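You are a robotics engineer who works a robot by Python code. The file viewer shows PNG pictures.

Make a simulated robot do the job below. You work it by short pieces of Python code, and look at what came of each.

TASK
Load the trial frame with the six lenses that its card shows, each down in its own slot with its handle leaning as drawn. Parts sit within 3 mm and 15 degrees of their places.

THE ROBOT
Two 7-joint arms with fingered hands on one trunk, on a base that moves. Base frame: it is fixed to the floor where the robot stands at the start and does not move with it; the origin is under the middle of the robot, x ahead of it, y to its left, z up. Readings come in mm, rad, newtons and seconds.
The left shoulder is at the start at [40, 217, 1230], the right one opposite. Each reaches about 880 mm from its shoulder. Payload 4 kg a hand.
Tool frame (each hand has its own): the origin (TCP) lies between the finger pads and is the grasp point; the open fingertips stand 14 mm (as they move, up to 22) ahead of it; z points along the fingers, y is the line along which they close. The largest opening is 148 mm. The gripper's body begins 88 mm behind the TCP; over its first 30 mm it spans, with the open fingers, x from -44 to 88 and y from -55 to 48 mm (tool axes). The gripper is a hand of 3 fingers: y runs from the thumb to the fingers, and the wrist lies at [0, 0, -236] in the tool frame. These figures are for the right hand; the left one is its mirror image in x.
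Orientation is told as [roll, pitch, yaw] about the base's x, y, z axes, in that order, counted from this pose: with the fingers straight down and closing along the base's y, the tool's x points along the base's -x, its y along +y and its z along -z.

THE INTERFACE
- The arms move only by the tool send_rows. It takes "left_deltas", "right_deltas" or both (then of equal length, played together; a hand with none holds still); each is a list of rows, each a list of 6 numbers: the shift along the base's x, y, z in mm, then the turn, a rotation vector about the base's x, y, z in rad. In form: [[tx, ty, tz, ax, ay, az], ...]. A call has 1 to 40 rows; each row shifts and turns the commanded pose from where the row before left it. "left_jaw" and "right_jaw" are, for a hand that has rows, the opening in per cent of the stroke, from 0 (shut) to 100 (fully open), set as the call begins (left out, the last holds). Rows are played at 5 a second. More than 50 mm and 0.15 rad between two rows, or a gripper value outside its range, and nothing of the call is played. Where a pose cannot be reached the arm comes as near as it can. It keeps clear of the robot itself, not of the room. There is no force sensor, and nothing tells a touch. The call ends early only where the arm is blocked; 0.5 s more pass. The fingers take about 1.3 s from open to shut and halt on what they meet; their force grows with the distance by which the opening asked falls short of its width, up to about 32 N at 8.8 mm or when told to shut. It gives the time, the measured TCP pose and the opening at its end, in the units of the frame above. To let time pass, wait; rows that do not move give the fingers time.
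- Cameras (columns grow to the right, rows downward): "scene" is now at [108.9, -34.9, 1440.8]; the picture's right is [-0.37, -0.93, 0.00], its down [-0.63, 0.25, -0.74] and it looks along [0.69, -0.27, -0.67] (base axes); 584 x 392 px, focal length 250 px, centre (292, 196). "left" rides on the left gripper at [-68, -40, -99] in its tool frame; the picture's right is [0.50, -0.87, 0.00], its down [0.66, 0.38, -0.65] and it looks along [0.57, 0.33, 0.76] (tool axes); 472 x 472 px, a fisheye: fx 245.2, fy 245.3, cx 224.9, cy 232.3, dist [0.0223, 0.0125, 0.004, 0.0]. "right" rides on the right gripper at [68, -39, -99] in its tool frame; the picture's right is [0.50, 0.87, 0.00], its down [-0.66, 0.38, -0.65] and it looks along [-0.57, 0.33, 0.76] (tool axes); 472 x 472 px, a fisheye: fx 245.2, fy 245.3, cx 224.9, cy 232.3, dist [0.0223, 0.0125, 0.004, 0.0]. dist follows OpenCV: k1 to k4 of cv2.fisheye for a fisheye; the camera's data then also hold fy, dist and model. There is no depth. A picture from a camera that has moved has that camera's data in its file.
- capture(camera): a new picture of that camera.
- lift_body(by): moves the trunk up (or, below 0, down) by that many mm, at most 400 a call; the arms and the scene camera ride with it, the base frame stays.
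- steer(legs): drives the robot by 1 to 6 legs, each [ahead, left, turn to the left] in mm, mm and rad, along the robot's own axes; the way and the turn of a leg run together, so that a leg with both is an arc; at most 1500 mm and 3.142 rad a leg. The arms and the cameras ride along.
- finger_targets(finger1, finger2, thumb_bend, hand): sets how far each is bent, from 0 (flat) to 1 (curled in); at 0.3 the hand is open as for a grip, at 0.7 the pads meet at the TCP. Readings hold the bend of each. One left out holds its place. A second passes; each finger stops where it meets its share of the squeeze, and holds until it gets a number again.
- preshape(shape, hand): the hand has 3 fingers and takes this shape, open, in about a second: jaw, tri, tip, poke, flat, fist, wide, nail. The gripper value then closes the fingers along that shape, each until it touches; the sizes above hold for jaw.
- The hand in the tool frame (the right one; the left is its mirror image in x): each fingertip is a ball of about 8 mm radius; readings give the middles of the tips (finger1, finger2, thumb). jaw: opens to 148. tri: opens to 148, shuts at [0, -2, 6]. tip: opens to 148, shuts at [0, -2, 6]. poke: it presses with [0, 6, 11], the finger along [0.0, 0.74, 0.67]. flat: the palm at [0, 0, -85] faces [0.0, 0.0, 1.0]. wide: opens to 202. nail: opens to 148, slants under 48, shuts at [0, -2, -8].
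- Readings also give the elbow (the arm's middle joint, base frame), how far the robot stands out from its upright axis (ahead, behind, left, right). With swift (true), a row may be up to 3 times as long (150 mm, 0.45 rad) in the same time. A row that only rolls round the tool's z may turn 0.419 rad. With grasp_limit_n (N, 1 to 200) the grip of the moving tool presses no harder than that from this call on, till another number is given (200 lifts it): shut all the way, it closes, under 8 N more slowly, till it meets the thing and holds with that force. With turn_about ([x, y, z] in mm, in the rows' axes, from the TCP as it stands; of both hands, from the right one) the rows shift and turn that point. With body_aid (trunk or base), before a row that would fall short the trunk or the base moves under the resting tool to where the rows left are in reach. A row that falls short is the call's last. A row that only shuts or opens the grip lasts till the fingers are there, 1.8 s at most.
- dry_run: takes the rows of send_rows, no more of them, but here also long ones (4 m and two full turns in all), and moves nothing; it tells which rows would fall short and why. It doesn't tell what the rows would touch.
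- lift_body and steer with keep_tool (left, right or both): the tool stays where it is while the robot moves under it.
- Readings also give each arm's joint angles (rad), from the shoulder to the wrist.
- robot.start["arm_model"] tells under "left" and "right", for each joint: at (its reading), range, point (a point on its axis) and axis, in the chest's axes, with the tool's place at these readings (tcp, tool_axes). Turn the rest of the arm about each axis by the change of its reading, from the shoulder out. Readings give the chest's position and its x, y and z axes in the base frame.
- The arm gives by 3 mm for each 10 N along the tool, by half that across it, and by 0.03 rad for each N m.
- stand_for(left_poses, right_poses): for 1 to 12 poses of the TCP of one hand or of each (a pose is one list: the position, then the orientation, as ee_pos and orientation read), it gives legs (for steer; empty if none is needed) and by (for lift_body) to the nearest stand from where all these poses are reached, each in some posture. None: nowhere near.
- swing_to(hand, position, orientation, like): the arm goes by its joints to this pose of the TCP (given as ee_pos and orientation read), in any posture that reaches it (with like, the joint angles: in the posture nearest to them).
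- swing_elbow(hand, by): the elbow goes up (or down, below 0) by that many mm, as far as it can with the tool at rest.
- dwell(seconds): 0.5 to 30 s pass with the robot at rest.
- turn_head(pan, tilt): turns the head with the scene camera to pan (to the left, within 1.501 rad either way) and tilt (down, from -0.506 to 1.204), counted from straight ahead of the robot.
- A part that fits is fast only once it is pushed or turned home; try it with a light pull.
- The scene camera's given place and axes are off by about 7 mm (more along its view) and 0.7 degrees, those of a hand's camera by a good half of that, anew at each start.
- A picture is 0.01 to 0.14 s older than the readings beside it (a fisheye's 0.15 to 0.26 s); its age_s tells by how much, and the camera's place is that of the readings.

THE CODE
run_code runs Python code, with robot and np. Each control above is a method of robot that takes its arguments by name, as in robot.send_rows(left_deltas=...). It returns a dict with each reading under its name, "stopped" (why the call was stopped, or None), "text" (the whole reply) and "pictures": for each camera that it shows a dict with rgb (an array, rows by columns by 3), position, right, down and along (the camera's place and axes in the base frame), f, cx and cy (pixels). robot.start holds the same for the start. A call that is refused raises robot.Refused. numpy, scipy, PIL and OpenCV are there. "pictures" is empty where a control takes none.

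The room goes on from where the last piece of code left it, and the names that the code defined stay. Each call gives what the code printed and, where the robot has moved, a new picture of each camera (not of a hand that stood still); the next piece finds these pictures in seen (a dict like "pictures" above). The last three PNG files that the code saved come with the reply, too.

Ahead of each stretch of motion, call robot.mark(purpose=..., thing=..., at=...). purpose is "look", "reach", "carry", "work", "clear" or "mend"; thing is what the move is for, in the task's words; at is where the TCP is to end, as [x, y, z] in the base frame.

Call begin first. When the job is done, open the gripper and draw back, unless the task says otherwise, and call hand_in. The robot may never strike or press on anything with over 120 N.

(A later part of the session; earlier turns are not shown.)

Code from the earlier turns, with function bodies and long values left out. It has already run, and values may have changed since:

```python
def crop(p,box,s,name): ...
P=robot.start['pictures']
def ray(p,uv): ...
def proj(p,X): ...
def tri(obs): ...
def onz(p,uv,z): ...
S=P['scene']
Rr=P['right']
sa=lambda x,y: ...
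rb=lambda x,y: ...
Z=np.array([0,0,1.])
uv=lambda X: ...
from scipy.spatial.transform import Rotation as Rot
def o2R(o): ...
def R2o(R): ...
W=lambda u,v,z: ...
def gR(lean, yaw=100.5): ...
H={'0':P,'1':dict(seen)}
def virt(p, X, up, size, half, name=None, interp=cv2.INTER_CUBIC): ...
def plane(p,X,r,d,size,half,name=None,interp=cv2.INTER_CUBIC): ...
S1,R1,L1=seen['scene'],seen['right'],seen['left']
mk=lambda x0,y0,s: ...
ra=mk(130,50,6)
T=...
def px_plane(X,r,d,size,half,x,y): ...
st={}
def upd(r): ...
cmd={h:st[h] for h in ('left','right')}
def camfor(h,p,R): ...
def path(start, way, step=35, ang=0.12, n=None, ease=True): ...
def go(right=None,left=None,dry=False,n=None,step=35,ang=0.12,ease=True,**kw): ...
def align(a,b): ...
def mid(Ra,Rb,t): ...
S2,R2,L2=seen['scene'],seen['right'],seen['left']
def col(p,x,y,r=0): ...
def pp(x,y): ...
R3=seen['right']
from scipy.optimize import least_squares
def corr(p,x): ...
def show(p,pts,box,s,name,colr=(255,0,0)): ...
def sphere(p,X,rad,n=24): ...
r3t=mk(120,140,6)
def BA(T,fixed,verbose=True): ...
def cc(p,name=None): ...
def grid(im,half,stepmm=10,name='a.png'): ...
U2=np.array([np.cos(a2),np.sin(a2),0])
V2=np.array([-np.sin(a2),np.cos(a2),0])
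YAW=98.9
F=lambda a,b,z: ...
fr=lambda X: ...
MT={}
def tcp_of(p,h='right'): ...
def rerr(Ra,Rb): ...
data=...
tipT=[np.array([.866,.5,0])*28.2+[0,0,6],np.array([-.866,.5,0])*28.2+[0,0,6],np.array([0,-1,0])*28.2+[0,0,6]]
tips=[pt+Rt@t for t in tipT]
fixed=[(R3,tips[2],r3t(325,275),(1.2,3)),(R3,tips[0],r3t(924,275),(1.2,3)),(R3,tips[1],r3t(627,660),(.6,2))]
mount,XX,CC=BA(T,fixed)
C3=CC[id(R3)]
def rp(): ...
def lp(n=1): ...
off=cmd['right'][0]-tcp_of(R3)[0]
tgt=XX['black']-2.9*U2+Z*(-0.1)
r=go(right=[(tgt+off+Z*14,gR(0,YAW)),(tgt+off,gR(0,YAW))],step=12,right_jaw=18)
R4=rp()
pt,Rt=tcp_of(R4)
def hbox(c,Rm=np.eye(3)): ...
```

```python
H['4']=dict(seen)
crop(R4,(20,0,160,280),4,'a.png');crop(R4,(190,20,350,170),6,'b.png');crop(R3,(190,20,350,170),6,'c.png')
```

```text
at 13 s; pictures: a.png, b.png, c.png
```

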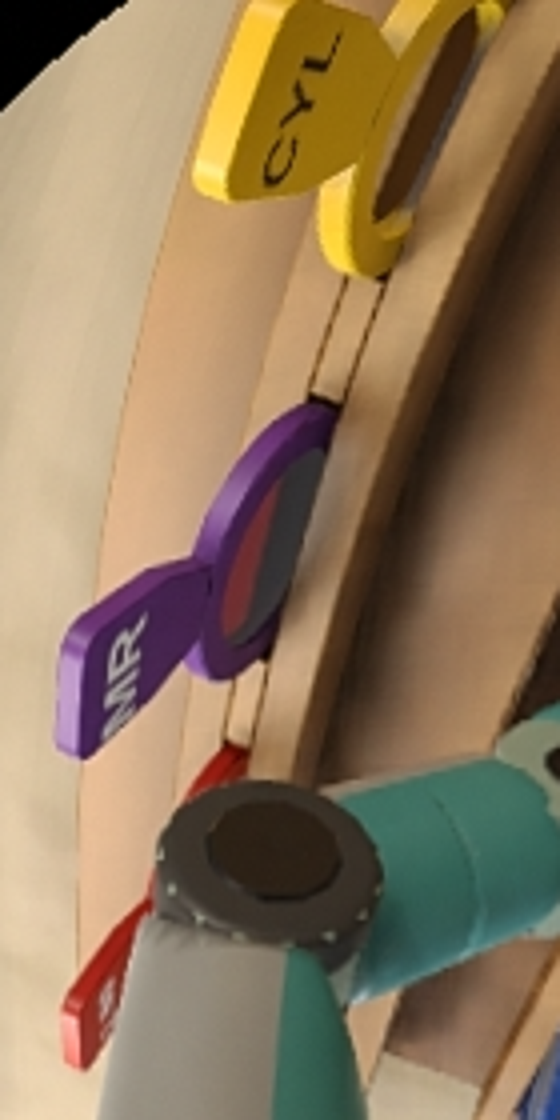

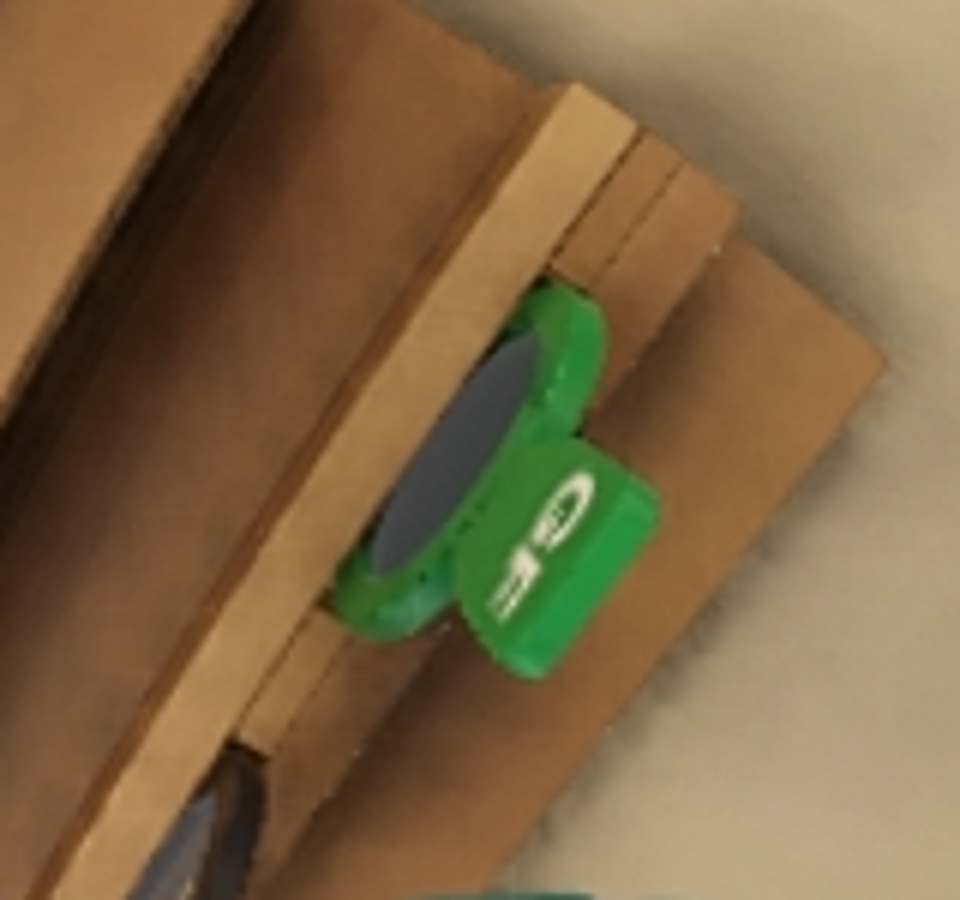

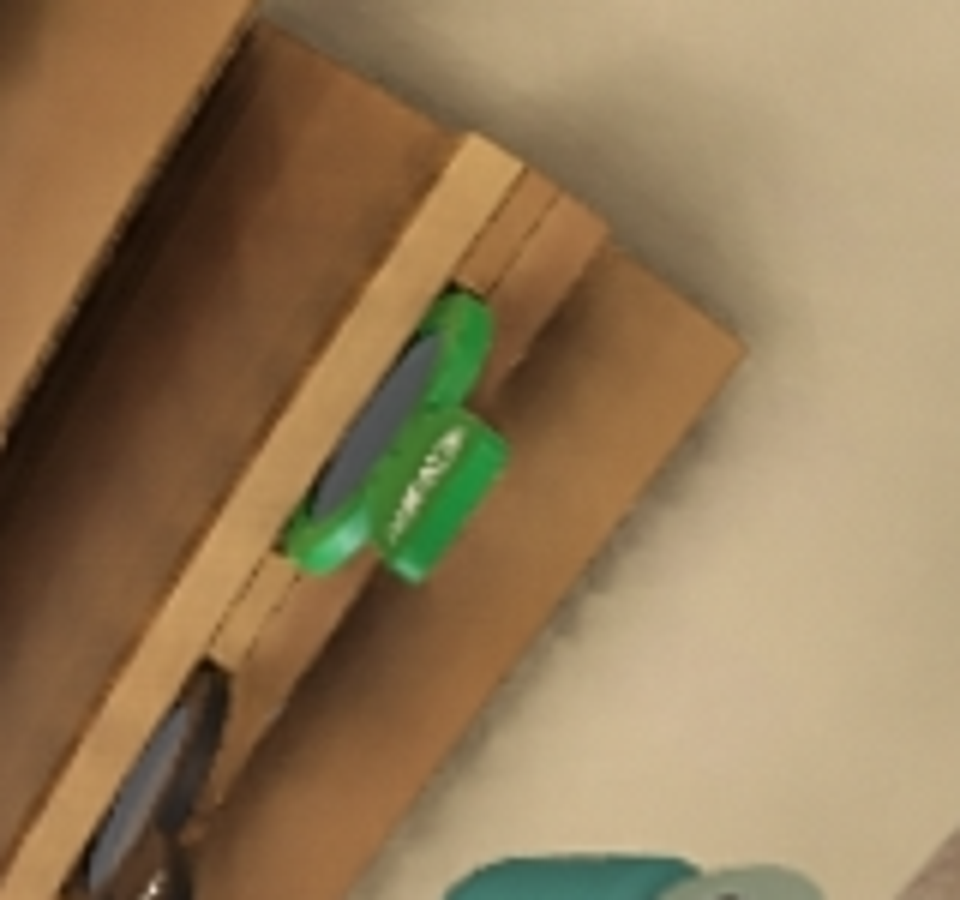

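```python
r4t=mk(130,80,6);r4a=mk(20,0,4);r4b=mk(190,20,6)
T['black'].append((R4,r4t(530,797)));T['grey'].append((R4,r4t(275,1175)));T['green'].append((R4,r4b(583,583)))
T['green'][3]=(R3,r4b(450,515))
T['purple'].append((R4,r4a(70,690)));T['red'].append((R4,r4a(73,1035)))
T['psl'].append((R4,r4a(325,398)));T['rsl'].append((R4,r4a(236,745)))
T['rackFRtop'][0]=(R3,r4b(749,349));T['rackFRtop'].append((R4,r4b(889,362)))
T['rackFLtop']=[(R3,r3t(372,727)),(R4,r4t(308,1235)),(R1,ra(948,478))]
T['railBR']=[(R3,r4b(472,131)),(R4,r4b(577,82)),(R1,ra(200,216))]
T['railFR']=[(R3,r4b(610,232)),(R4,r4b(742,206)),(R1,ra(233,161))]
T['gsl']=[(R3,r4b(470,289)),(R4,r4b(570,275))]
T['ksl']=[(R3,r4b(220,663)),(R4,r4b(250,748))]
T['railBL']=[(R3,r3t(138,703)),(R4,r4t(45,1220))]
def fuse(q,ee,c):  # move picture's camera to the mean of camera pose, TCP reading and command
    p_,Q=tcp_of(q,q['cam']);d=(np.array(ee)-p_)/3+(c-p_)/3;return d
c0=np.array([0,0,0.])
print([uv(x) for x in (W(790,-545,1035)-tcp_of(R2)[0],W(790,-545,1035)-np.array([873.8,-391.2,1036.3]),W(590,-457,970)-tcp_of(R3)[0],W(590,-457,970)-W(588,-456.5,973),cmd['right'][0]-tcp_of(R4)[0],cmd['right'][0]-st['right'][0])])
off=W(0.7,-0.6,-1.5)
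for q,ee,c_ in [(R2,[873.8,-391.2,1036.3],W(790,-545,1035)),(R3,W(588,-456.5,973),W(590,-457,970)),(R4,st['right'][0],cmd['right'][0])]:
    if 'raw' not in q: q['raw']=q['position'].copy();q['position']=q['position']+fuse(q,ee,c_-off)
    print(uv(tcp_of(q)[0]))
def BA(T,fixed,dists=(),verbose=True,only=None):
    names=list(T);X0=np.array([tri(T[k])[0] for k in names])
    views={id(p):p for o in T.values() for p,_ in o};views.update({id(f[0]):f[0] for f in fixed});vid=list(views)
    ci={'scene':0,'right':1,'left':2}
    def cams(x):
        out={}
        for j,i in enumerate(vid):
            p=views[i];out[i]=corr(corr(p,x[6*ci[p['cam']]:6*ci[p['cam']]+6]),x[18+6*j:24+6*j])
        return out
    nv=18+6*len(vid)
    sig=np.r_[[5,5,7,.009,.009,.009],[2.5,2.5,4,.005,.005,.005]*2,np.concatenate([[2,2,2,.003,.003,.003] if views[i] is Rr or views[i] is S else [.7 if 'raw' in views[i] else 1.1]*3+[.002]*3 for i in vid])]
    def res(x):
        C=cams(x);X=x[nv:].reshape(-1,3);out=[x[:nv]/sig];D=dict(zip(names,X))
        for k,Xk in zip(names,X):
            for p,q in T[k]: out.append((proj(C[id(p)],Xk)[0]-q)/.5)
        for p,Xk,q,s in fixed: out.append((proj(corr(p,x[6*ci[p['cam']]:6*ci[p['cam']]+6]),Xk)[0]-q)/np.array(s))
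        for a_,b_,d,s in dists: out.append([(np.linalg.norm(D[a_]-D[b_])-d)/s])
        return np.concatenate(out)
    sol=least_squares(res,np.r_[np.zeros(nv),X0.ravel()],loss='soft_l1',f_scale=1.5,x_scale=np.r_[sig,np.ones(X0.size)],max_nfev=30)
    x=sol.x;C=cams(x);X=dict(zip(names,x[nv:].reshape(-1,3)))
    mount={k:x[6*i:6*i+6] for k,i in ci.items()}
    if verbose:
        for k in mount: print(k,mount[k][:3].round(1),np.degrees(mount[k][3:]).round(2))
        for k in only or names: print(k,uv(X[k]),[round(float(np.linalg.norm(proj(C[id(p)],X[k])[0]-q)),1) for p,q in T[k]])
    return mount,X,C
pt,Rt=tcp_of(R3);tips=[pt+Rt@t for t in tipT]
fixed=[(R3,tips[2],r3t(321,275),(1.0,2)),(R3,tips[0],r3t(928,275),(1.0,2)),(R3,tips[1],r3t(627,657),(.6,1.5))]
mount,XX,CC=BA(T,fixed)
def tool_from(C):  # true tool pose from a fitted camera
    M=np.array([C['right'],C['down'],C['along']]).T;m=mount[C['cam']];M0=M@Rot.from_rotvec(m[3:]).as_matrix().T
    c=dict(C);c['position']=C['position']-M0@m[:3];c['right'],c['down'],c['along']=M0.T;return tcp_of(c,C['cam'])
pt,Rt=tool_from(CC[id(R4)]);print('tcp',uv(pt),'handle top in tool',(Rt.T@(XX['black']-pt)).round(1))
```

```text
[array([ 1.4, -1.6, -0.4]), array([ 2.1, -1.1, -1.3]), array([ 0.7, -1.9, -1.5]), array([ 2. , -0.5, -3. ]), array([-0.8,  0.3, -0.8]), array([ 1.1,  0.6, -2.3])]
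[ 788.6 -543.9 1036.1]
[ 588.9 -456.   972. ]
[ 590.9 -452.9  931.1]
scene [ 1.4 -0.9  1.9] [-0.11  0.57 -0.88]
right [0.3 2.1 6.5] [-0.21  0.21 -0.04]
left [-2.   1.8 -4.5] [-0.33 -0.23 -0.  ]
barL [631.9 -54.8 985.9] [0.4, 0.1, 0.2, 0.2]
barR [ 627.3 -211.   986.7] [1.2, 0.3, 0.5, 0.2]
screwL [647.1 -72.  861.1] [1.6, 0.3, 0.8, 0.7]
screwR [ 642.5 -197.1  859.2] [0.6, 0.3, 0.5, 0.2]
tipL [759.  -66.9 952.2] [0.1, 0.2, 0.5]
blue [ 596.4 -339.7  929.2] [0.7, 0.4, 0.9, 0.8, 0.3]
grey [ 594.3 -395.4  930.8] [0.4, 0.7, 0.3, 0.4, 0.2, 0.1]
black [ 593.2 -452.1  930.9] [0.1, 0.0, 0.6, 0.2, 0.2, 0.1]
green [ 591.9 -507.3  932.6] [0.5, 0.3, 0.2, 0.5, 0.4]
white [ 676.1 -342.   955.6] [0.6, 0.4, 0.5, 0.4]
red [ 673.7 -397.5  955.2] [0.7, 0.2, 0.2, 0.4, 0.2]
yellow [ 666.1 -509.8  956.3] [0.3, 0.5, 0.5, 0.4, 0.9]
rackFL [ 561.  -305.1  858.7] [0.4, 0.4, 0.3]
sheetBL [ 792.  -168.8  857.3] [1.2, 2.8, 0.5, 0.2, 0.4]
sheetBR [ 777.1 -586.6  862.4] [0.6, 0.6, 0.2, 0.2, 0.3]
purple [ 672.1 -454.2  955.6] [0.6, 0.5, 0.2, 0.2, 0.0]
ysl [ 668.3 -528.9  909.1] [0.2, 0.2]
psl [ 669.9 -472.9  909.2] [0.8, 0.2, 0.5]
rsl [ 671.8 -416.   908.3] [0.2, 0.3, 0.1]
barLend [631.9 -50.5 985.8] [0.1, 0.4, 0.5, 0.4, 0.3]
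rackFLtop [ 562.9 -304.3  868.6] [0.1, 0.1, 0.4]
rackFRtop [ 554.7 -542.3  866.5] [0.3, 0.5, 0.1, 0.3, 0.4]
baseBL [685.1 -86.6 865.1] [0.1, 0.2]
baseBR [ 682.2 -183.8  866.3] [0.1, 0.5, 0.6]
baseFR [ 605.6 -182.   866.6] [0.1, 0.2, 0.3]
baseFL [607.5 -83.2 864.1] [0.6, 0.6, 0.8]
icon5 [ 866.7 -435.5 1012.2] [0.0, 0.1, 0.2]
six [ 867.9 -451.9 1015.1] [0.1, 0.1, 0.5]
lens6 [ 852.6 -495.6  989.9] [0.1, 0.3, 0.1]
tblFR [ 469.7 -610.4  853.8] [0.2, 0.8, 0.3, 0.8]
railBR [ 601.7 -543.9  880.7] [0.6, 0.5, 0.7]
railFR [ 582.4 -542.8  881.7] [0.3, 0.2, 0.3]
gsl [ 593.  -527.5  884.3] [0.2, 0.2]
ksl [ 595.2 -471.9  886.7] [0.3, 0.2]
railBL [ 609.4 -301.4  881.6] [0.1, 0.1]
tcp [ 590.  -452.2  932.2] handle top in tool [-0.2 -3.2  1.3]
at 13 s; pictures: none, as the robot has not moved
```

```python
def grip(jaw,d=(0,0,0),**kw):
    rows=[[0.]*6] if not np.any(d) else [list(map(float,d))+[0.,0.,0.],[0.]*6]
    r=robot.send_rows(right_deltas=rows,right_jaw=jaw,**kw);upd(r);cmd['right']=(cmd['right'][0]+np.array(d),cmd['right'][1])
    print('gap',r['right_finger_gap'],r['right_fingertips'],r['right_bend'],uv(st['right'][0]),r['stopped']);return r
r=grip(0,(0,0,-0.8),grasp_limit_n=12)
R5=rp();print(uv(tcp_of(R5)[0]));crop(R5,(130,80,330,300),6,'a.png')
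```

```text
gap 6.0 [[6.3, 4.2, 4.2], [-5.7, 3.6, 4.6], [-0.7, -10.2, 5.3]] [0.71, 0.71, 0.68] [ 589.4 -452.   929.6] None
[ 591.4 -452.3  930.8]
at 15 s; pictures: scene, right, a.png
```

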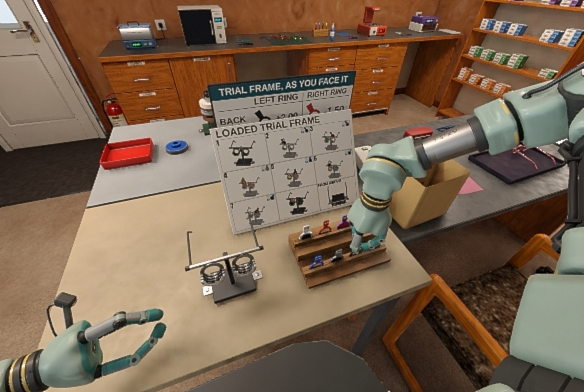

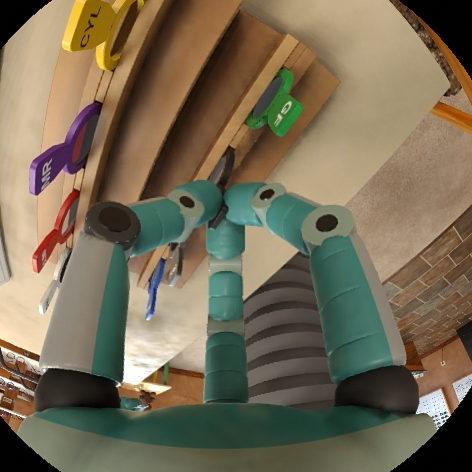

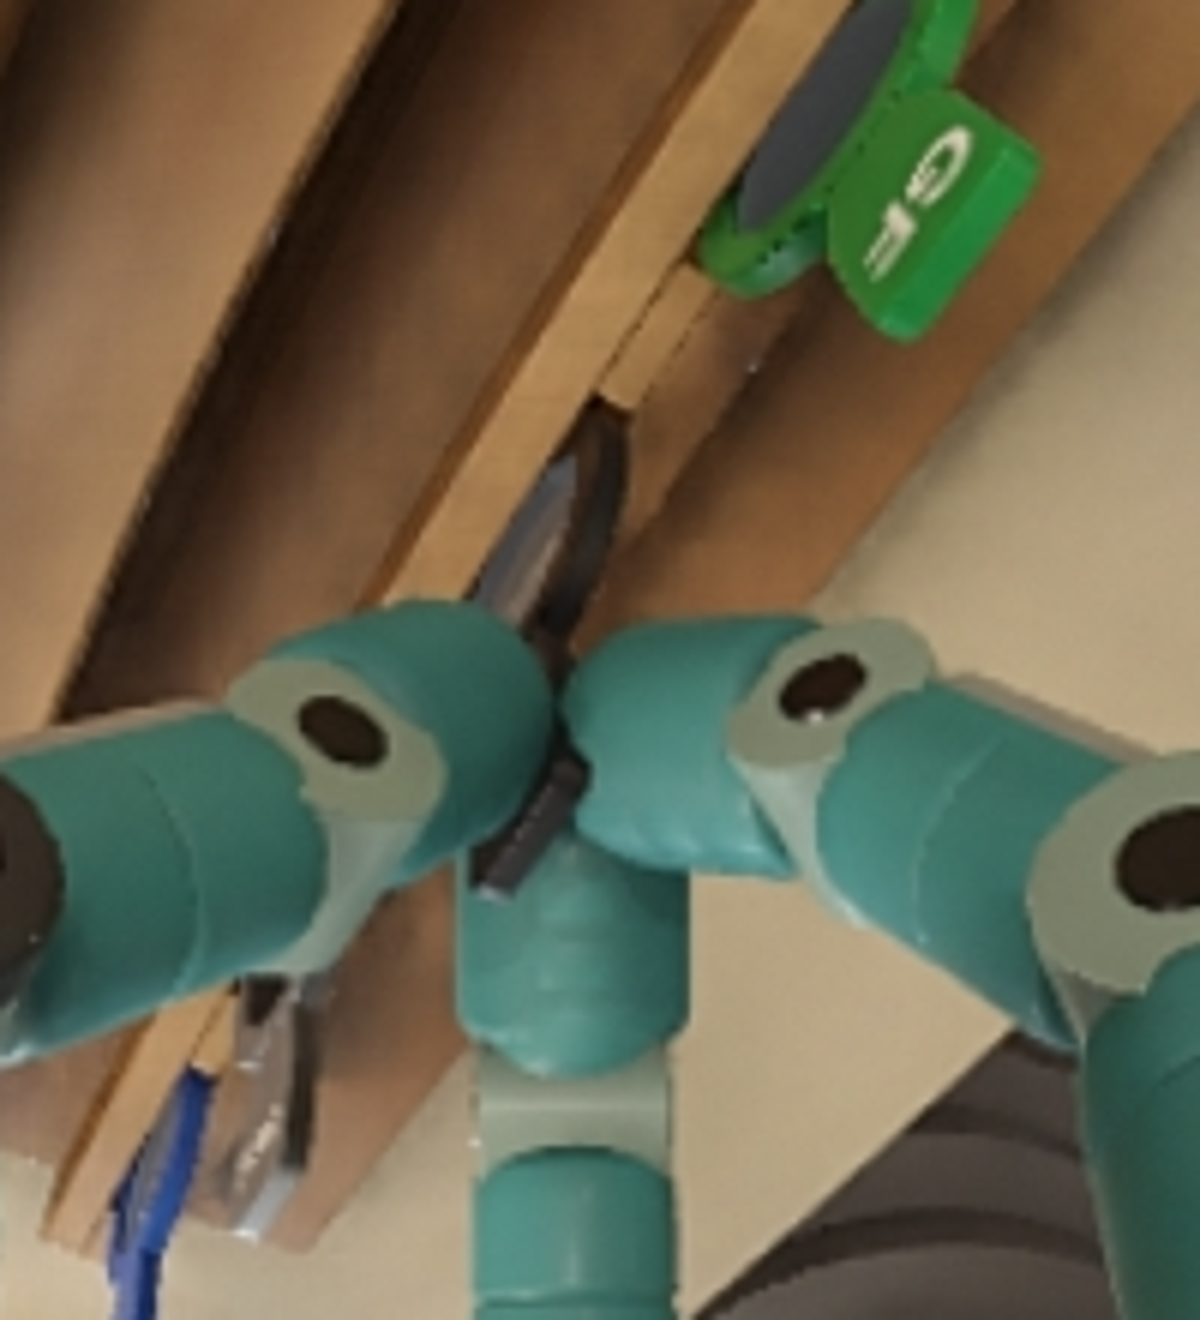

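```python
O=(XX['barL']+XX['barR'])/2;O[2]=0
robot.mark(purpose='carry',thing='black lens',at=list(F(-11.5,55,1002)))
p0=cmd['right'][0]
r=go(right=[(p0+Z*45,gR(0,YAW))],step=12)
print(r['right_fingertips'])
R6=rp();crop(R6,(130,80,330,300),6,'a.png');crop(seen['scene'],(290,195,410,290),9,'b.png')
```

```text
right n 6 at [ 590.1 -451.9  976.1] err [-1.1  0.9  2.4] rot err deg [-0.16  0.41  0.05] gap 6.0
[[6.3, 4.2, 4.2], [-5.7, 3.6, 4.6], [-0.7, -10.2, 5.3]]
at 17 s; pictures: scene, right, a.png, b.png
```

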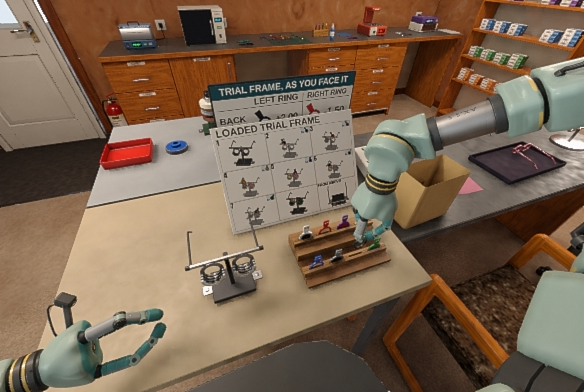

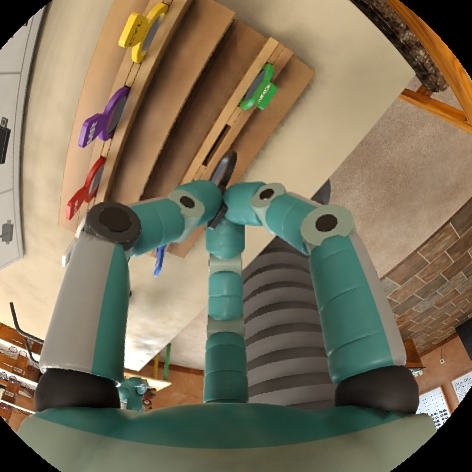

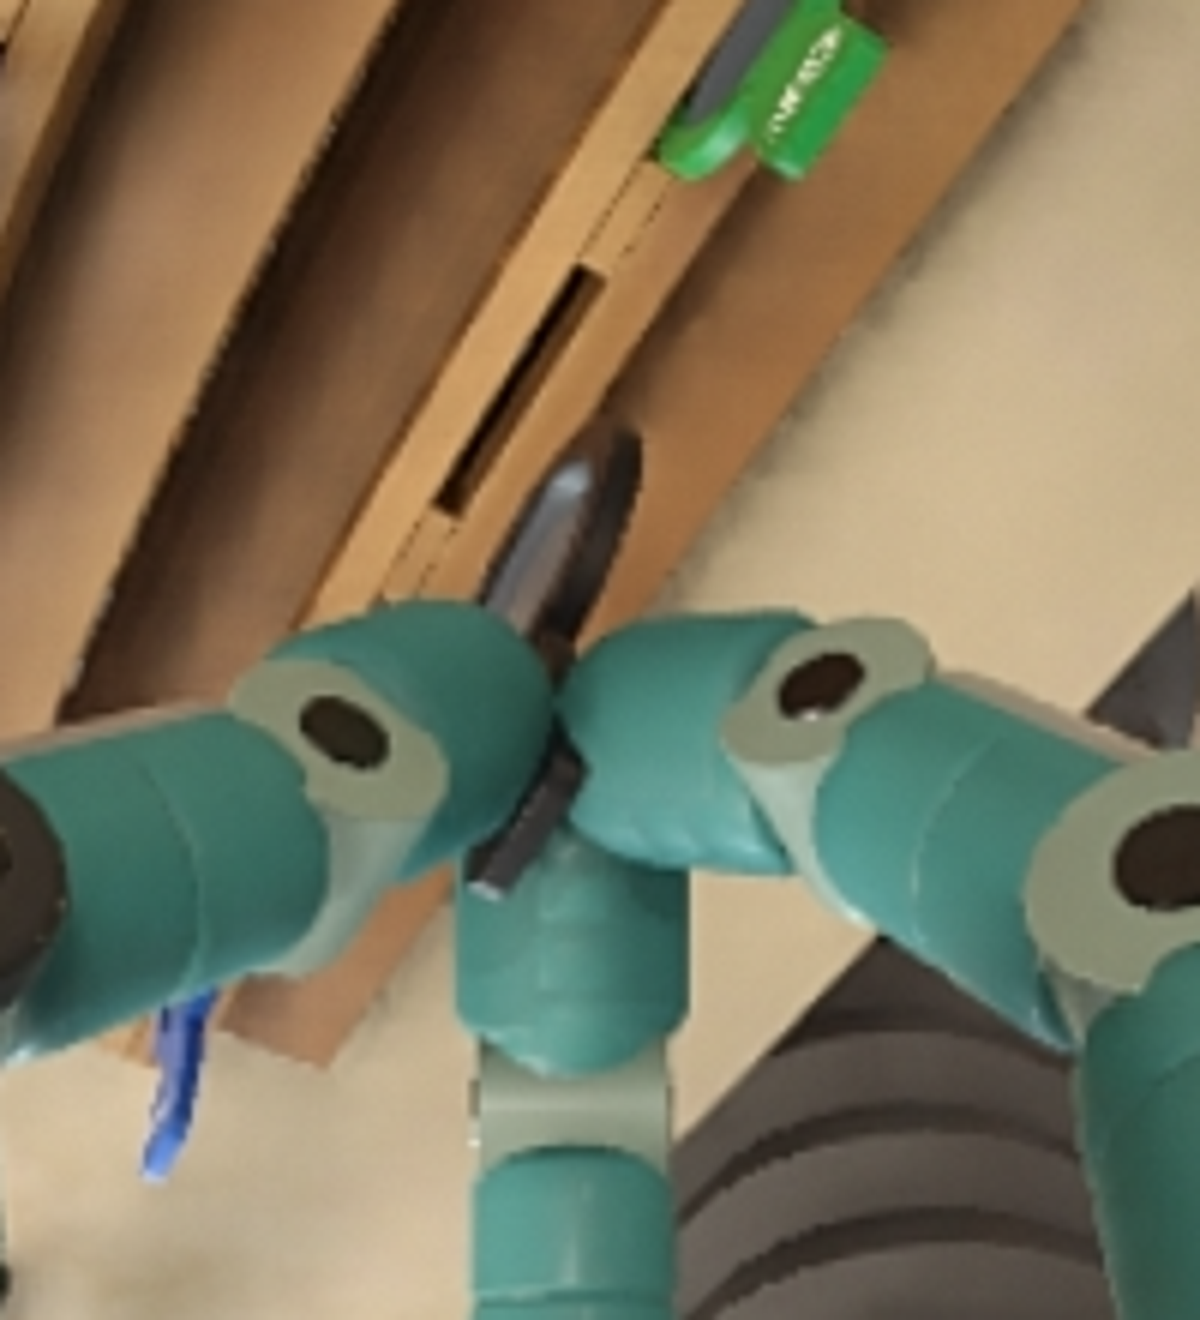

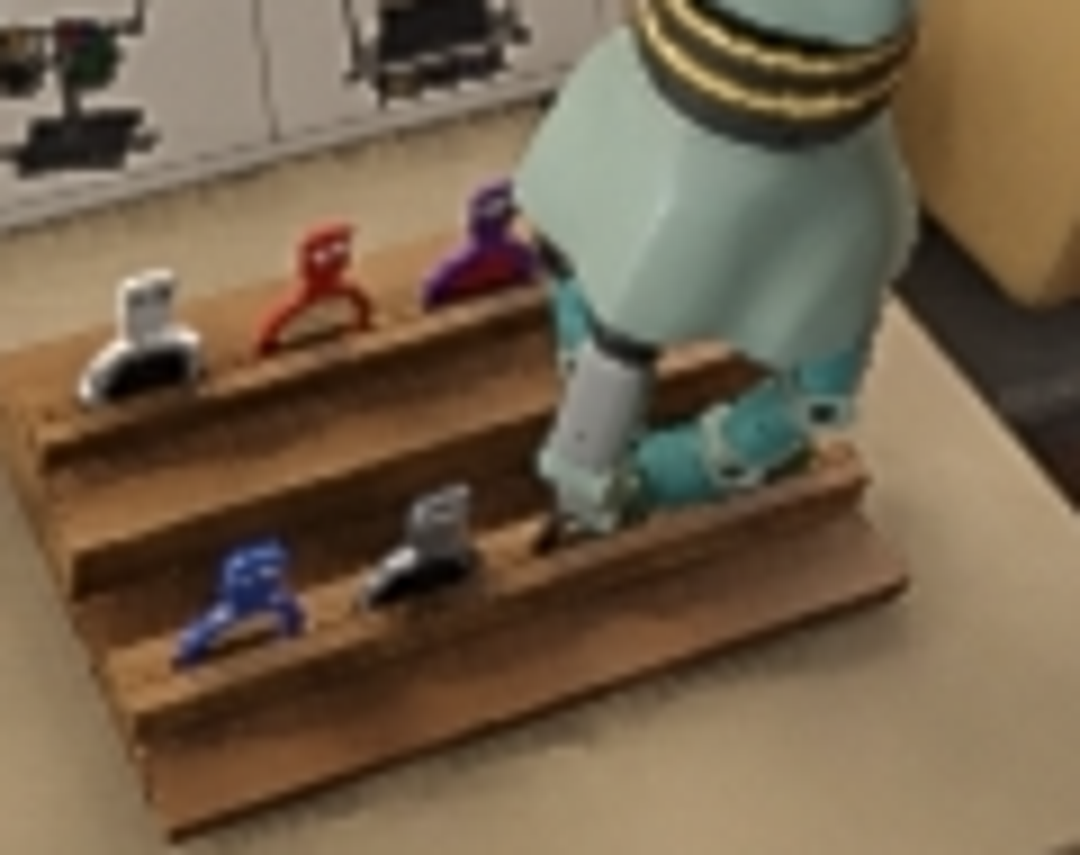

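```python
def gR(lean,yaw=None,pitch=0):  # lean>0: handle to the right as faced; pitch about V2
    return Rot.from_rotvec(V2*np.radians(pitch)).as_matrix()@Rot.from_rotvec(U2*np.radians(lean)).as_matrix()@o2R([0,0,np.radians(YAW if yaw is None else yaw)])
LT=np.array([0,-2.,46])
def pose_for(Lc,lean,lt=None,pitch=0,yaw=None):
    R=gR(lean,yaw,pitch);return (Lc-R@(LT if lt is None else lt)+off,R)
print(fr(cmd['right'][0]))
w=[(F(-42,-290,1022),gR(0)),pose_for(F(-32,-90,1018),-16),pose_for(F(-18,15,1008),-28),pose_for(F(-13,32,994),-30)]
t=go(right=w,dry=True);print(t)
if t.startswith('every row'):
    r=go(right=w,step=32)
    print(r['right_fingertips'],r['right_joint angles'],r['right_elbow'])
    R7=rp();L7=lp(4);crop(R7,(130,60,330,280),6,'a.png')
    grid(plane(cc(L7),F(-15,32,990),-U2,-Z,(1000,1250),40),40,10,'b.png')
```

```text
[ -29.4 -320.9  973.7]
right hand would fall short: row 9, 10, 11, 12, 13, 14, 15, 16 (row 9: joint 1, 2 at its end (1 is at the shoulder); short by 37.0 mm and 0.052 rad; another posture of the arm reaches the last pose; with body_aid the robot looks for a place from which the rows are in reach)
right fingertips at the last pose, as now bent (base frame): [[616.0, 29.0, 1033.0], [615.0, 39.0, 1027.0], [629.0, 35.0, 1029.0]]
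at 17 s; pictures: scene
```

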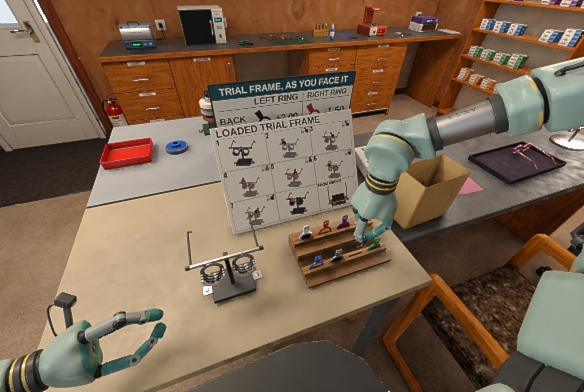

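```python
AM=robot.start['arm_model']
def fk(q,h='right',chest=None,full=False):
    m=AM[h];Rr_=np.eye(3);t=np.zeros(3);pts=[]
    for i in range(7):
        p_=np.array(m['point'][i]);ax=np.array(m['axis'][i]);ax=ax/np.linalg.norm(ax)
        pts.append(Rr_@p_+t)
        Ri=Rot.from_rotvec(ax*(q[i]-m['at'][i])).as_matrix();t=t+Rr_@(p_-Ri@p_);Rr_=Rr_@Ri
    cp_,cR=chest or CH
    pos=cp_+cR@(Rr_@np.array(m['tcp'])+t);R=cR@Rr_@np.array(m['tool_axes']).T
    if full: return pos,R,[cp_+cR@p_ for p_ in pts]
    return pos,R
rr=st['r'];CH=(np.array(rr['chest position']),np.array(rr['chest axes']).T)
qn=np.array(rr['right_joint angles']);p_,R_,pts_=fk(qn,full=True);print(qn,p_.round(),rr['right_ee_pos'],rerr(R_,st['right'][1]),pts_[3].round(),rr['right_elbow'])
lo,hi=np.array(AM['right']['range']).T
def ik(pose,q0,ez=None,wq=1e-2,chest=None):
    def f(q):
        p_,R_,pts=fk(q,chest=chest,full=True)
        out=[p_-pose[0],200*Rot.from_matrix(R_@pose[1].T).as_rotvec(),wq*(q-q0)]
        if ez is not None: out.append([0.05*(pts[3][2]-ez)])
        return np.concatenate(out)
    s=least_squares(f,np.clip(q0,lo+.03,hi-.03),bounds=(lo+.02,hi-.02));p_,R_,pts=fk(s.x,chest=chest,full=True)
    return s.x,np.linalg.norm(s.fun[:6]),pts[3]
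keys={'here':cmd['right'],'L-30':pose_for(F(-9,32,962),-30),'L+30':pose_for(F(-21,32,962),30),'R+30':pose_for(F(-21,-32,962),30),'yellow':(W(663,-510,956),gR(0)),'green':(W(589,-507,932),gR(0))}
for k,po in keys.items():
    for ez in (1150,1230,1330):
        q,e,el=ik(po,np.array([1.5,.7,-1.5,1.8,1.5,1.5,0.]) if 0 else np.array([1.6,.7,-1.6+np.pi,1.8,-1.7,1.2,.6]),ez)
        print(k,ez,q.round(2),round(e,1),uv(el))
```

```text
[-0.838  2.192  0.49   2.103 -1.731  1.175  0.586] [ 658. -337.  978.] [662.6, -336.8, 976.1] [ 0.03 -0.21 -0.06] [ 519. -528. 1360.] [516.8, -526.6, 1360.7]
here 1150 [ 1.95 -0.38  2.14  2.08  1.09  1.23 -1.87] 1.2 [ 559.2 -212.4 1344.7]
here 1230 [ 1.96 -0.38  2.14  2.08  1.09  1.23 -1.87] 0.7 [ 558.7 -212.4 1345.9]
here 1330 [ 1.96 -0.38  2.15  2.08  1.1   1.22 -1.86] 0.1 [ 558.2 -212.3 1347.4]
L-30 1150 [ 1.53 -0.38  2.55  0.05 -0.69  2.84 -0.76] 160.3 [ 574.  -204.8 1191. ]
L-30 1230 [ 1.53 -0.38  2.55  0.05 -0.69  2.84 -0.76] 160.3 [ 574.  -204.8 1191.1]
L-30 1330 [ 1.53 -0.38  2.55  0.05 -0.69  2.84 -0.76] 160.3 [ 574.  -204.8 1191.2]
L+30 1150 [ 2.02 -0.38  2.55  1.91  0.92  1.87 -1.89] 99.6 [ 551.2 -204.5 1358.4]
L+30 1230 [ 2.02 -0.38  2.55  1.92  0.92  1.87 -1.89] 99.6 [ 551.2 -204.5 1358.6]
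L+30 1330 [ 2.02 -0.38  2.55  1.92  0.92  1.87 -1.89] 99.6 [ 551.  -204.5 1358.8]
R+30 1150 [ 2.1  -0.38  2.55  2.04  0.98  1.69 -1.87] 53.0 [ 539.8 -204.5 1383.9]
R+30 1230 [ 2.1  -0.38  2.55  2.04  0.98  1.69 -1.87] 53.0 [ 539.7 -204.5 1384.1]
R+30 1330 [ 2.11 -0.38  2.55  2.04  0.98  1.69 -1.87] 53.0 [ 539.6 -204.5 1384.3]
yellow 1150 [ 1.33 -0.3   1.35  1.71  1.03  2.17 -2.1 ] 0.0 [ 579.  -246.8 1150. ]
yellow 1230 [ 1.58 -0.3   1.71  1.71  1.05  1.72 -1.9 ] 0.0 [ 587.3 -243.8 1230. ]
yellow 1330 [ 1.9  -0.19  2.17  1.71  0.95  1.2  -1.64] 0.0 [ 579.7 -282.  1330. ]
green 1150 [ 1.34 -0.35  1.49  1.99  1.09  2.03 -2.28] 0.0 [ 574.4 -228.6 1150. ]
green 1230 [ 1.59 -0.33  1.81  1.99  1.17  1.62 -2.12] 0.0 [ 585.1 -234.7 1230. ]
green 1330 [ 1.9  -0.19  2.2   1.99  1.17  1.1  -1.93] 0.0 [ 579.4 -279.8 1330. ]
at 17 s; pictures: none, as the robot has not moved
```

```python
for g in (np.array([1.8,.7,-2.0,1.8,-1.7,1.2,.6]),):
  for k,po in keys.items():
    for ez in (1150,1230,1300,1360):
        q,e,el=ik(po,g,ez)
        print(k,ez,q.round(2),round(e,1),uv(el))
```

```text
here 1150 [ 1.02  1.11 -0.93  2.08 -2.53  2.26  0.09] 0.0 [ 394.7 -642.1 1150. ]
here 1230 [ 1.59  1.18 -1.66  2.08 -2.17  1.81  0.36] 0.0 [ 395.9 -651.3 1230. ]
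here 1300 [ 2.06  1.1  -2.28  2.08 -1.93  1.46  0.5 ] 0.0 [ 404.1 -639.3 1300. ]
here 1360 [ 2.23  1.   -2.55  2.08 -1.79  1.26  0.56] 0.0 [ 412.2 -622.8 1339.9]
L-30 1150 [ 1.54 -0.16 -1.62  1.38 -2.84  2.81  0.32] 0.2 [ 585.4 -236.7 1217.8]
L-30 1230 [ 1.58 -0.16 -1.67  1.38 -2.66  2.66  0.45] 0.0 [ 585.4 -235.8 1230. ]
L-30 1300 [ 1.81 -0.22 -1.97  1.38 -1.99  2.11  0.79] 0.0 [ 573.3 -217.9 1300. ]
L-30 1360 [ 2.03 -0.36 -2.3   1.38 -1.45  1.7   0.85] 0.0 [ 538.4 -175.9 1360. ]
L+30 1150 [ 1.29  0.6  -1.29  2.08 -2.1   1.5   1.02] 0.0 [ 537.4 -507.3 1150. ]
L+30 1230 [ 1.58  0.62 -1.67  2.08 -1.87  1.13  1.17] 0.0 [ 544.1 -513.2 1230. ]
L+30 1300 [ 1.83  0.57 -2.    2.08 -1.66  0.81  1.24] 0.0 [ 545.3 -497.4 1300. ]
L+30 1360 [ 2.02  0.46 -2.28  2.08 -1.41  0.51  1.22] 0.0 [ 542.2 -465.2 1360. ]
R+30 1150 [ 1.25  0.77 -1.23  2.12 -2.02  1.52  0.88] 0.0 [ 499.7 -559.5 1150. ]
R+30 1230 [ 1.58  0.8  -1.68  2.12 -1.79  1.14  0.99] 0.0 [ 505.4 -566.3 1230. ]
R+30 1300 [ 1.86  0.74 -2.06  2.12 -1.58  0.83  1.04] 0.0 [ 509.3 -551.  1300. ]
R+30 1360 [ 2.07  0.62 -2.36  2.12 -1.3   0.54  0.97] 0.0 [ 511.7 -519.2 1360. ]
yellow 1150 [ 1.08  1.06 -0.99  1.71 -2.54  2.17 -0.17] 0.0 [ 414.7 -630.9 1150. ]
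yellow 1230 [ 1.6   1.11 -1.73  1.71 -2.1   1.72  0.09] 0.0 [ 418.2 -639.  1230. ]
yellow 1300 [ 2.    1.01 -2.34  1.71 -1.77  1.36  0.21] 0.0 [ 431.4 -622.5 1300. ]
yellow 1360 [ 2.11  0.94 -2.55  1.71 -1.62  1.21  0.23] 0.1 [ 439.7 -608.8 1327.3]
green 1150 [ 0.88  1.22 -0.92  1.99 -2.45  2.03  0.03] 0.0 [ 355.7 -659.5 1150. ]
green 1230 [ 1.63  1.27 -1.86  1.99 -2.13  1.62  0.27] 0.0 [ 366.9 -664.5 1230. ]
green 1300 [ 2.13  1.13 -2.54  1.99 -1.88  1.26  0.41] 0.0 [ 387.4 -648.  1300. ]
green 1360 [ 2.14  1.13 -2.55  1.99 -1.88  1.25  0.41] 0.1 [ 387.9 -647.4 1301.1]
at 17 s; pictures: none, as the robot has not moved
```

```python
def sim(qa,qb,n=12):
    for t in np.linspace(0,1,n+1):
        q=qa+(qb-qa)*t;p_,R_,pts=fk(q,full=True)
        print(round(t,2),'tcp',uv(p_).round(),'lens',uv(p_+R_@np.array([0,0,65.])).round(),'elbow',uv(pts[3]).round(),'tilt',round(np.degrees(np.arccos(-R_[2,2]))))
pa=(F(-42,-300,1060),gR(0))
qa,e,_=ik(pa,qn,wq=.05);print(qa.round(2),e)
for pb in [(F(-42,-250,1080),gR(0)),(F(-30,-20,1080),gR(-20))]:
    for ez in (1260,1320):
        qb,e,_=ik(pb,np.array([1.9,.7,-2.1,1.9,-1.7,1.4,.6]),ez);print(qb.round(2),e);sim(qa,qb,8)
```

```text
[-0.64  2.22  0.54  2.13 -1.6   1.35  0.5 ] 4.847309396646081e-06
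[ 1.69  1.02 -1.41  2.15 -2.14  2.18  0.42] 1.2074540250129576e-06
code32:5: RuntimeWarning: invalid value encountered in arccos
  print(round(t,2),'tcp',uv(p_).round(),'lens',uv(p_+R_@np.array([0,0,65.])).round(),'elbow',uv(pts[3]).round(),'tilt',round(np.degrees(np.arccos(-R_[2,2]))))
Traceback (most recent call last):
  File "code32", line 10, in <module>
    qb,e,_=ik(pb,np.array([1.9,.7,-2.1,1.9,-1.7,1.4,.6]),ez);print(qb.round(2),e);sim(qa,qb,8)
                                                                                  ~~~^^^^^^^^^
  File "code32", line 5, in sim
    print(round(t,2),'tcp',uv(p_).round(),'lens',uv(p_+R_@np.array([0,0,65.])).round(),'elbow',uv(pts[3]).round(),'tilt',round(np.degrees(np.arccos(-R_[2,2]))))
                                                                                                                         ~~~~~^^^^^^^^^^^^^^^^^^^^^^^^^^^^^^^^^
ValueError: cannot convert float NaN to integer
at 17 s; pictures: none, as the robot has not moved
```

```python
def sim(qa,qb,n=12):
    for t in np.linspace(0,1,n+1):
        q=qa+(qb-qa)*t;p_,R_,pts=fk(q,full=True)
        print(round(t,2),'tcp',uv(p_).round(),'lens',uv(p_+R_@np.array([0,0,65.])).round(),'elbow',uv(pts[3]).round(),'tilt',round(np.degrees(np.arccos(np.clip(-R_[2,2],-1,1)))))
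for pb in [(F(-42,-250,1080),gR(0)),(F(-30,-20,1080),gR(-20))]:
    for ez in (1300,1350):
        qb,e,_=ik(pb,np.array([1.9,.7,-2.1,1.9,-1.7,1.4,.6]),ez);print(qb.round(2),e);sim(qa,qb,8)
```

```text
[ 1.92  1.02 -1.71  2.15 -1.97  1.96  0.52] 6.943808381732585e-07
0.0 tcp [ 579. -432. 1060.] lens [ 579. -432.  995.] elbow [ 389. -606. 1401.] tilt 0
0.12 tcp [ 555. -503. 1078.] lens [ 558. -503. 1014.] elbow [ 314. -642. 1393.] tilt 3
0.25 tcp [ 528. -536. 1072.] lens [ 533. -531. 1007.] elbow [ 260. -668. 1354.] tilt 6
0.38 tcp [ 514. -533. 1050.] lens [ 520. -521.  986.] elbow [ 237. -684. 1298.] tilt 12
0.5 tcp [ 519. -503. 1030.] lens [ 523. -484.  968.] elbow [ 249. -690. 1245.] tilt 18
0.62 tcp [ 534. -458. 1022.] lens [ 536. -435.  961.] elbow [ 290. -686. 1211.] tilt 21
0.75 tcp [ 552. -415. 1029.] lens [ 550. -394.  967.] elbow [ 346. -672. 1208.] tilt 19
0.88 tcp [ 567. -386. 1048.] lens [ 565. -373.  985.] elbow [ 400. -649. 1239.] tilt 12
1.0 tcp [ 581. -382. 1080.] lens [ 581. -382. 1015.] elbow [ 436. -620. 1300.] tilt 0
[ 2.18  0.97 -2.06  2.15 -1.79  1.7   0.59] 2.909385889696948e-07
0.0 tcp [ 579. -432. 1060.] lens [ 579. -432.  995.] elbow [ 389. -606. 1401.] tilt 0
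0.12 tcp [ 554. -504. 1077.] lens [ 557. -503. 1012.] elbow [ 308. -644. 1392.] tilt 4
0.25 tcp [ 527. -533. 1066.] lens [ 533. -525. 1001.] elbow [ 251. -670. 1349.] tilt 9
0.38 tcp [ 518. -520. 1040.] lens [ 525. -502.  978.] elbow [ 233. -686. 1289.] tilt 17
0.5 tcp [ 527. -477. 1021.] lens [ 533. -452.  961.] elbow [ 254. -690. 1236.] tilt 24
0.62 tcp [ 544. -424. 1017.] lens [ 546. -395.  959.] elbow [ 303. -683. 1210.] tilt 27
0.75 tcp [ 558. -381. 1027.] lens [ 556. -355.  967.] elbow [ 362. -666. 1222.] tilt 24
0.88 tcp [ 569. -364. 1047.] lens [ 566. -348.  984.] elbow [ 409. -642. 1273.] tilt 14
1.0 tcp [ 581. -382. 1080.] lens [ 581. -382. 1015.] elbow [ 425. -611. 1350.] tilt 0
[ 1.76  0.15 -1.57  1.79 -2.29  2.45  0.72] 1.625638704132408e-06
0.0 tcp [ 579. -432. 1060.] lens [ 579. -432.  995.] elbow [ 389. -606. 1401.] tilt 0
0.12 tcp [ 554. -516. 1062.] lens [ 556. -512.  997.] elbow [ 305. -659. 1358.] tilt 4
0.25 tcp [ 530. -537. 1026.] lens [ 532. -523.  963.] elbow [ 261. -687. 1277.] tilt 12
0.38 tcp [ 531. -498.  982.] lens [ 531. -473.  922.] elbow [ 272. -686. 1186.] tilt 23
0.5 tcp [ 554. -417.  959.] lens [ 547. -385.  904.] elbow [ 332. -658. 1116.] tilt 31
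0.62 tcp [ 578. -322.  968.] lens [ 562. -290.  913.] elbow [ 423. -604. 1093.] tilt 33
0.75 tcp [ 590. -238.  998.] lens [ 569. -217.  939.] elbow [ 514. -531. 1124.] tilt 27
0.88 tcp [ 593. -180. 1036.] lens [ 577. -179.  973.] elbow [ 575. -444. 1201.] tilt 14
1.0 tcp [ 599. -152. 1080.] lens [ 598. -174. 1019.] elbow [ 589. -350. 1300.] tilt 20
[ 1.92  0.14 -1.77  1.79 -1.97  2.12  0.88] 7.901764804366408e-07
0.0 tcp [ 579. -432. 1060.] lens [ 579. -432.  995.] elbow [ 389. -606. 1401.] tilt 0
0.12 tcp [ 555. -510. 1062.] lens [ 558. -504.  997.] elbow [ 302. -660. 1358.] tilt 6
0.25 tcp [ 536. -523. 1027.] lens [ 540. -504.  965.] elbow [ 260. -687. 1275.] tilt 17
0.38 tcp [ 543. -473.  988.] lens [ 545. -442.  931.] elbow [ 275. -686. 1184.] tilt 29
0.5 tcp [ 566. -383.  974.] lens [ 561. -343.  922.] elbow [ 343. -656. 1120.] tilt 38
0.62 tcp [ 583. -282.  988.] lens [ 568. -245.  937.] elbow [ 438. -601. 1108.] tilt 39
0.75 tcp [ 585. -201. 1015.] lens [ 563. -176.  959.] elbow [ 526. -526. 1153.] tilt 31
0.88 tcp [ 584. -157. 1043.] lens [ 567. -154.  980.] elbow [ 578. -438. 1243.] tilt 15
1.0 tcp [ 599. -152. 1080.] lens [ 598. -174. 1019.] elbow [ 575. -345. 1350.] tilt 20
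at 17 s; pictures: none, as the robot has not moved
```

```python
pa=(F(-38,-305,1100),gR(0));pb=(F(-40,-230,1110),gR(0))
qa,e,_=ik(pa,qn,wq=.05);qb,e,_=ik(pb,np.array([1.9,.7,-2.1,1.9,-1.7,1.4,.6]),1345);print(qb.round(2));sim(qa,qb,8)
t=go(right=[pa],dry=True);print(t)
if t.startswith('every row'):
    r=go(right=[pa],step=32)
    try:
        r=robot.swing_to(hand='right',position=list(map(float,pb[0])),orientation=list(map(float,R2o(pb[1]))),like=list(map(float,qb)));upd(r);print(r['text'])
        cmd['right']=pb
        w=[pose_for(F(-30,-90,1035),-14),pose_for(F(-18,15,1010),-28),pose_for(F(-13,32,994),-30)]
        print(go(right=w,dry=True))
    except robot.Refused as e: print('refused',e)
```

```text
[ 2.11  0.94 -1.86  2.12 -1.82  1.86  0.57]
0.0 tcp [ 583. -437. 1100.] lens [ 583. -437. 1035.] elbow [ 375. -604. 1416.] tilt 0
0.12 tcp [ 555. -506. 1113.] lens [ 558. -503. 1048.] elbow [ 297. -642. 1399.] tilt 4
0.25 tcp [ 529. -534. 1098.] lens [ 535. -524. 1034.] elbow [ 246. -670. 1350.] tilt 10
0.38 tcp [ 520. -522. 1072.] lens [ 528. -503. 1010.] elbow [ 233. -686. 1289.] tilt 18
0.5 tcp [ 530. -482. 1052.] lens [ 536. -455.  993.] elbow [ 257. -690. 1236.] tilt 25
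0.62 tcp [ 547. -430. 1048.] lens [ 549. -400.  990.] elbow [ 308. -682. 1210.] tilt 27
0.75 tcp [ 562. -383. 1058.] lens [ 560. -357.  998.] elbow [ 369. -664. 1221.] tilt 24
0.88 tcp [ 573. -358. 1078.] lens [ 570. -342. 1015.] elbow [ 419. -636. 1269.] tilt 14
1.0 tcp [ 583. -362. 1110.] lens [ 583. -362. 1045.] elbow [ 440. -602. 1345.] tilt 0
every row is in reach
right fingertips at the last pose, as now bent (base frame): [[648.0, -329.0, 1097.0], [646.0, -317.0, 1097.0], [661.0, -321.0, 1096.0]]
right n 6 at [ 582.1 -435.9 1101.9] err [-1.   0.8  1.9] rot err deg [-0.05  0.23  0.05] gap 5.6
refused it found no way there; nothing moved
at 19 s; pictures: scene, right
```

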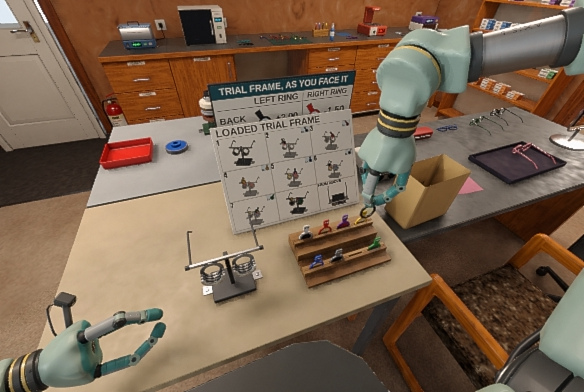

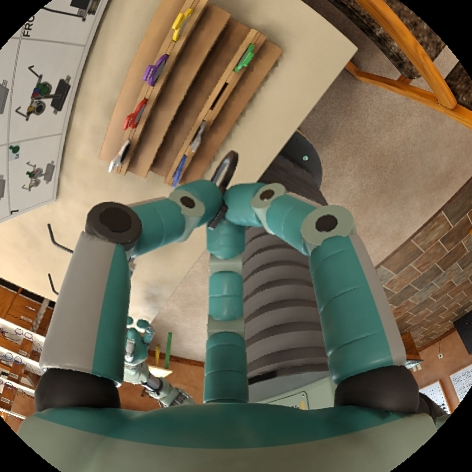

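```python
qa=np.array(st['r']['right_joint angles']);print(qa)
def ev(qa,qb):
    Ps=np.array([fk(qa+(qb-qa)*t)[0] for t in np.linspace(0,1,21)]);a_,b_=Ps[0],Ps[-1];d=b_-a_
    t=np.clip((Ps-a_)@d/(d@d),0,1);return round(min(a_[2],b_[2])-Ps[:,2].min()),round(np.linalg.norm(Ps-a_-t[:,None]*d,axis=1).max()),round(Ps[:,2].min())
for b in(-260,-220,-160):
  for z in(1070,1100):
    for ez in(1230,1270,1300):
        pb=(F(-40,b,z),gR(0));qb,e,_=ik(pb,np.array([1.7,.9,-1.6,2.1,-2,1.9,.5]),ez);print(b,z,ez,qb.round(2),round(e,1),ev(qa,qb))
```

```text
[-0.525  2.236  0.536  2.089 -1.525  1.456  0.389]
-260 1070 1230 [ 1.52  1.02 -1.23  2.15 -2.27  2.31  0.32] 0.0 (37, 136, 1033)
-260 1070 1270 [ 1.76  1.05 -1.54  2.15 -2.08  2.07  0.44] 0.0 (39, 130, 1031)
-260 1070 1300 [ 1.94  1.04 -1.77  2.15 -1.97  1.91  0.51] 0.0 (41, 127, 1029)
-260 1100 1230 [ 1.51  0.99 -1.1   2.12 -2.37  2.52  0.19] 0.0 (49, 138, 1051)
-260 1100 1270 [ 1.73  1.03 -1.4   2.12 -2.13  2.23  0.35] 0.0 (50, 130, 1050)
-260 1100 1300 [ 1.92  1.03 -1.64  2.12 -1.99  2.06  0.43] 0.0 (52, 126, 1048)
-220 1070 1230 [ 1.53  0.92 -1.24  2.17 -2.27  2.31  0.44] 0.0 (43, 129, 1027)
-220 1070 1270 [ 1.73  0.94 -1.5   2.17 -2.08  2.07  0.57] 0.0 (42, 122, 1028)
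-220 1070 1300 [ 1.88  0.94 -1.7   2.17 -1.96  1.91  0.63] 0.0 (42, 118, 1028)
-220 1100 1230 [ 1.52  0.88 -1.11  2.14 -2.37  2.52  0.31] 0.0 (56, 130, 1044)
-220 1100 1270 [ 1.71  0.92 -1.37  2.14 -2.13  2.23  0.48] 0.0 (54, 121, 1046)
-220 1100 1300 [ 1.86  0.93 -1.57  2.14 -1.99  2.06  0.55] 0.0 (54, 116, 1046)
-160 1070 1230 [ 1.54  0.75 -1.25  2.16 -2.27  2.31  0.6 ] 0.0 (52, 121, 1018)
-160 1070 1270 [ 1.7   0.77 -1.47  2.16 -2.08  2.07  0.73] 0.0 (47, 112, 1023)
-160 1070 1300 [ 1.83  0.77 -1.63  2.16 -1.97  1.91  0.79] 0.0 (45, 108, 1025)
-160 1100 1230 [ 1.53  0.71 -1.12  2.13 -2.37  2.52  0.47] 0.0 (67, 122, 1033)
-160 1100 1270 [ 1.69  0.75 -1.34  2.13 -2.13  2.23  0.64] 0.0 (62, 111, 1038)
-160 1100 1300 [ 1.81  0.77 -1.51  2.13 -1.99  2.06  0.72] 0.0 (59, 107, 1041)
at 19 s; pictures: none, as the robot has not moved
```

```python
pb=(F(-42,-225,1064),gR(0));qb,e,_=ik(pb,np.array([1.7,.9,-1.6,2.1,-2,1.9,.5]),1295);print(qb.round(2),ev(qa,qb));sim(qa,qb,8)
try:
    r=robot.swing_to(hand='right',position=list(map(float,pb[0])),orientation=list(map(float,R2o(pb[1]))),like=list(map(float,qb)));upd(r);print(r['text'])
    cmd['right']=pb
    w=[pose_for(F(-30,-90,1015),-14),pose_for(F(-18,15,1006),-28),pose_for(F(-13,32,994),-30)]
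    print(go(right=w,dry=True))
except robot.Refused as e: print('refused',e)
```

```text
[ 1.87  0.96 -1.7   2.18 -1.98  1.9   0.62] (39, 120, 1025)
0.0 tcp [ 579. -435. 1106.] lens [ 579. -435. 1041.] elbow [ 371. -602. 1422.] tilt 0
0.12 tcp [ 551. -503. 1113.] lens [ 554. -501. 1048.] elbow [ 299. -640. 1402.] tilt 3
0.25 tcp [ 525. -532. 1095.] lens [ 530. -525. 1031.] elbow [ 250. -668. 1355.] tilt 8
0.38 tcp [ 514. -526. 1065.] lens [ 520. -511. 1002.] elbow [ 235. -685. 1295.] tilt 14
0.5 tcp [ 520. -492. 1038.] lens [ 524. -470.  977.] elbow [ 254. -690. 1240.] tilt 20
0.62 tcp [ 536. -443. 1026.] lens [ 537. -418.  966.] elbow [ 300. -684. 1206.] tilt 23
0.75 tcp [ 553. -396. 1027.] lens [ 550. -373.  966.] elbow [ 360. -666. 1203.] tilt 21
0.88 tcp [ 567. -364. 1040.] lens [ 564. -350.  977.] elbow [ 417. -640. 1234.] tilt 13
1.0 tcp [ 581. -357. 1064.] lens [ 581. -357.  999.] elbow [ 456. -606. 1295.] tilt 0
refused it found no way there; nothing moved
at 19 s; pictures: scene
```

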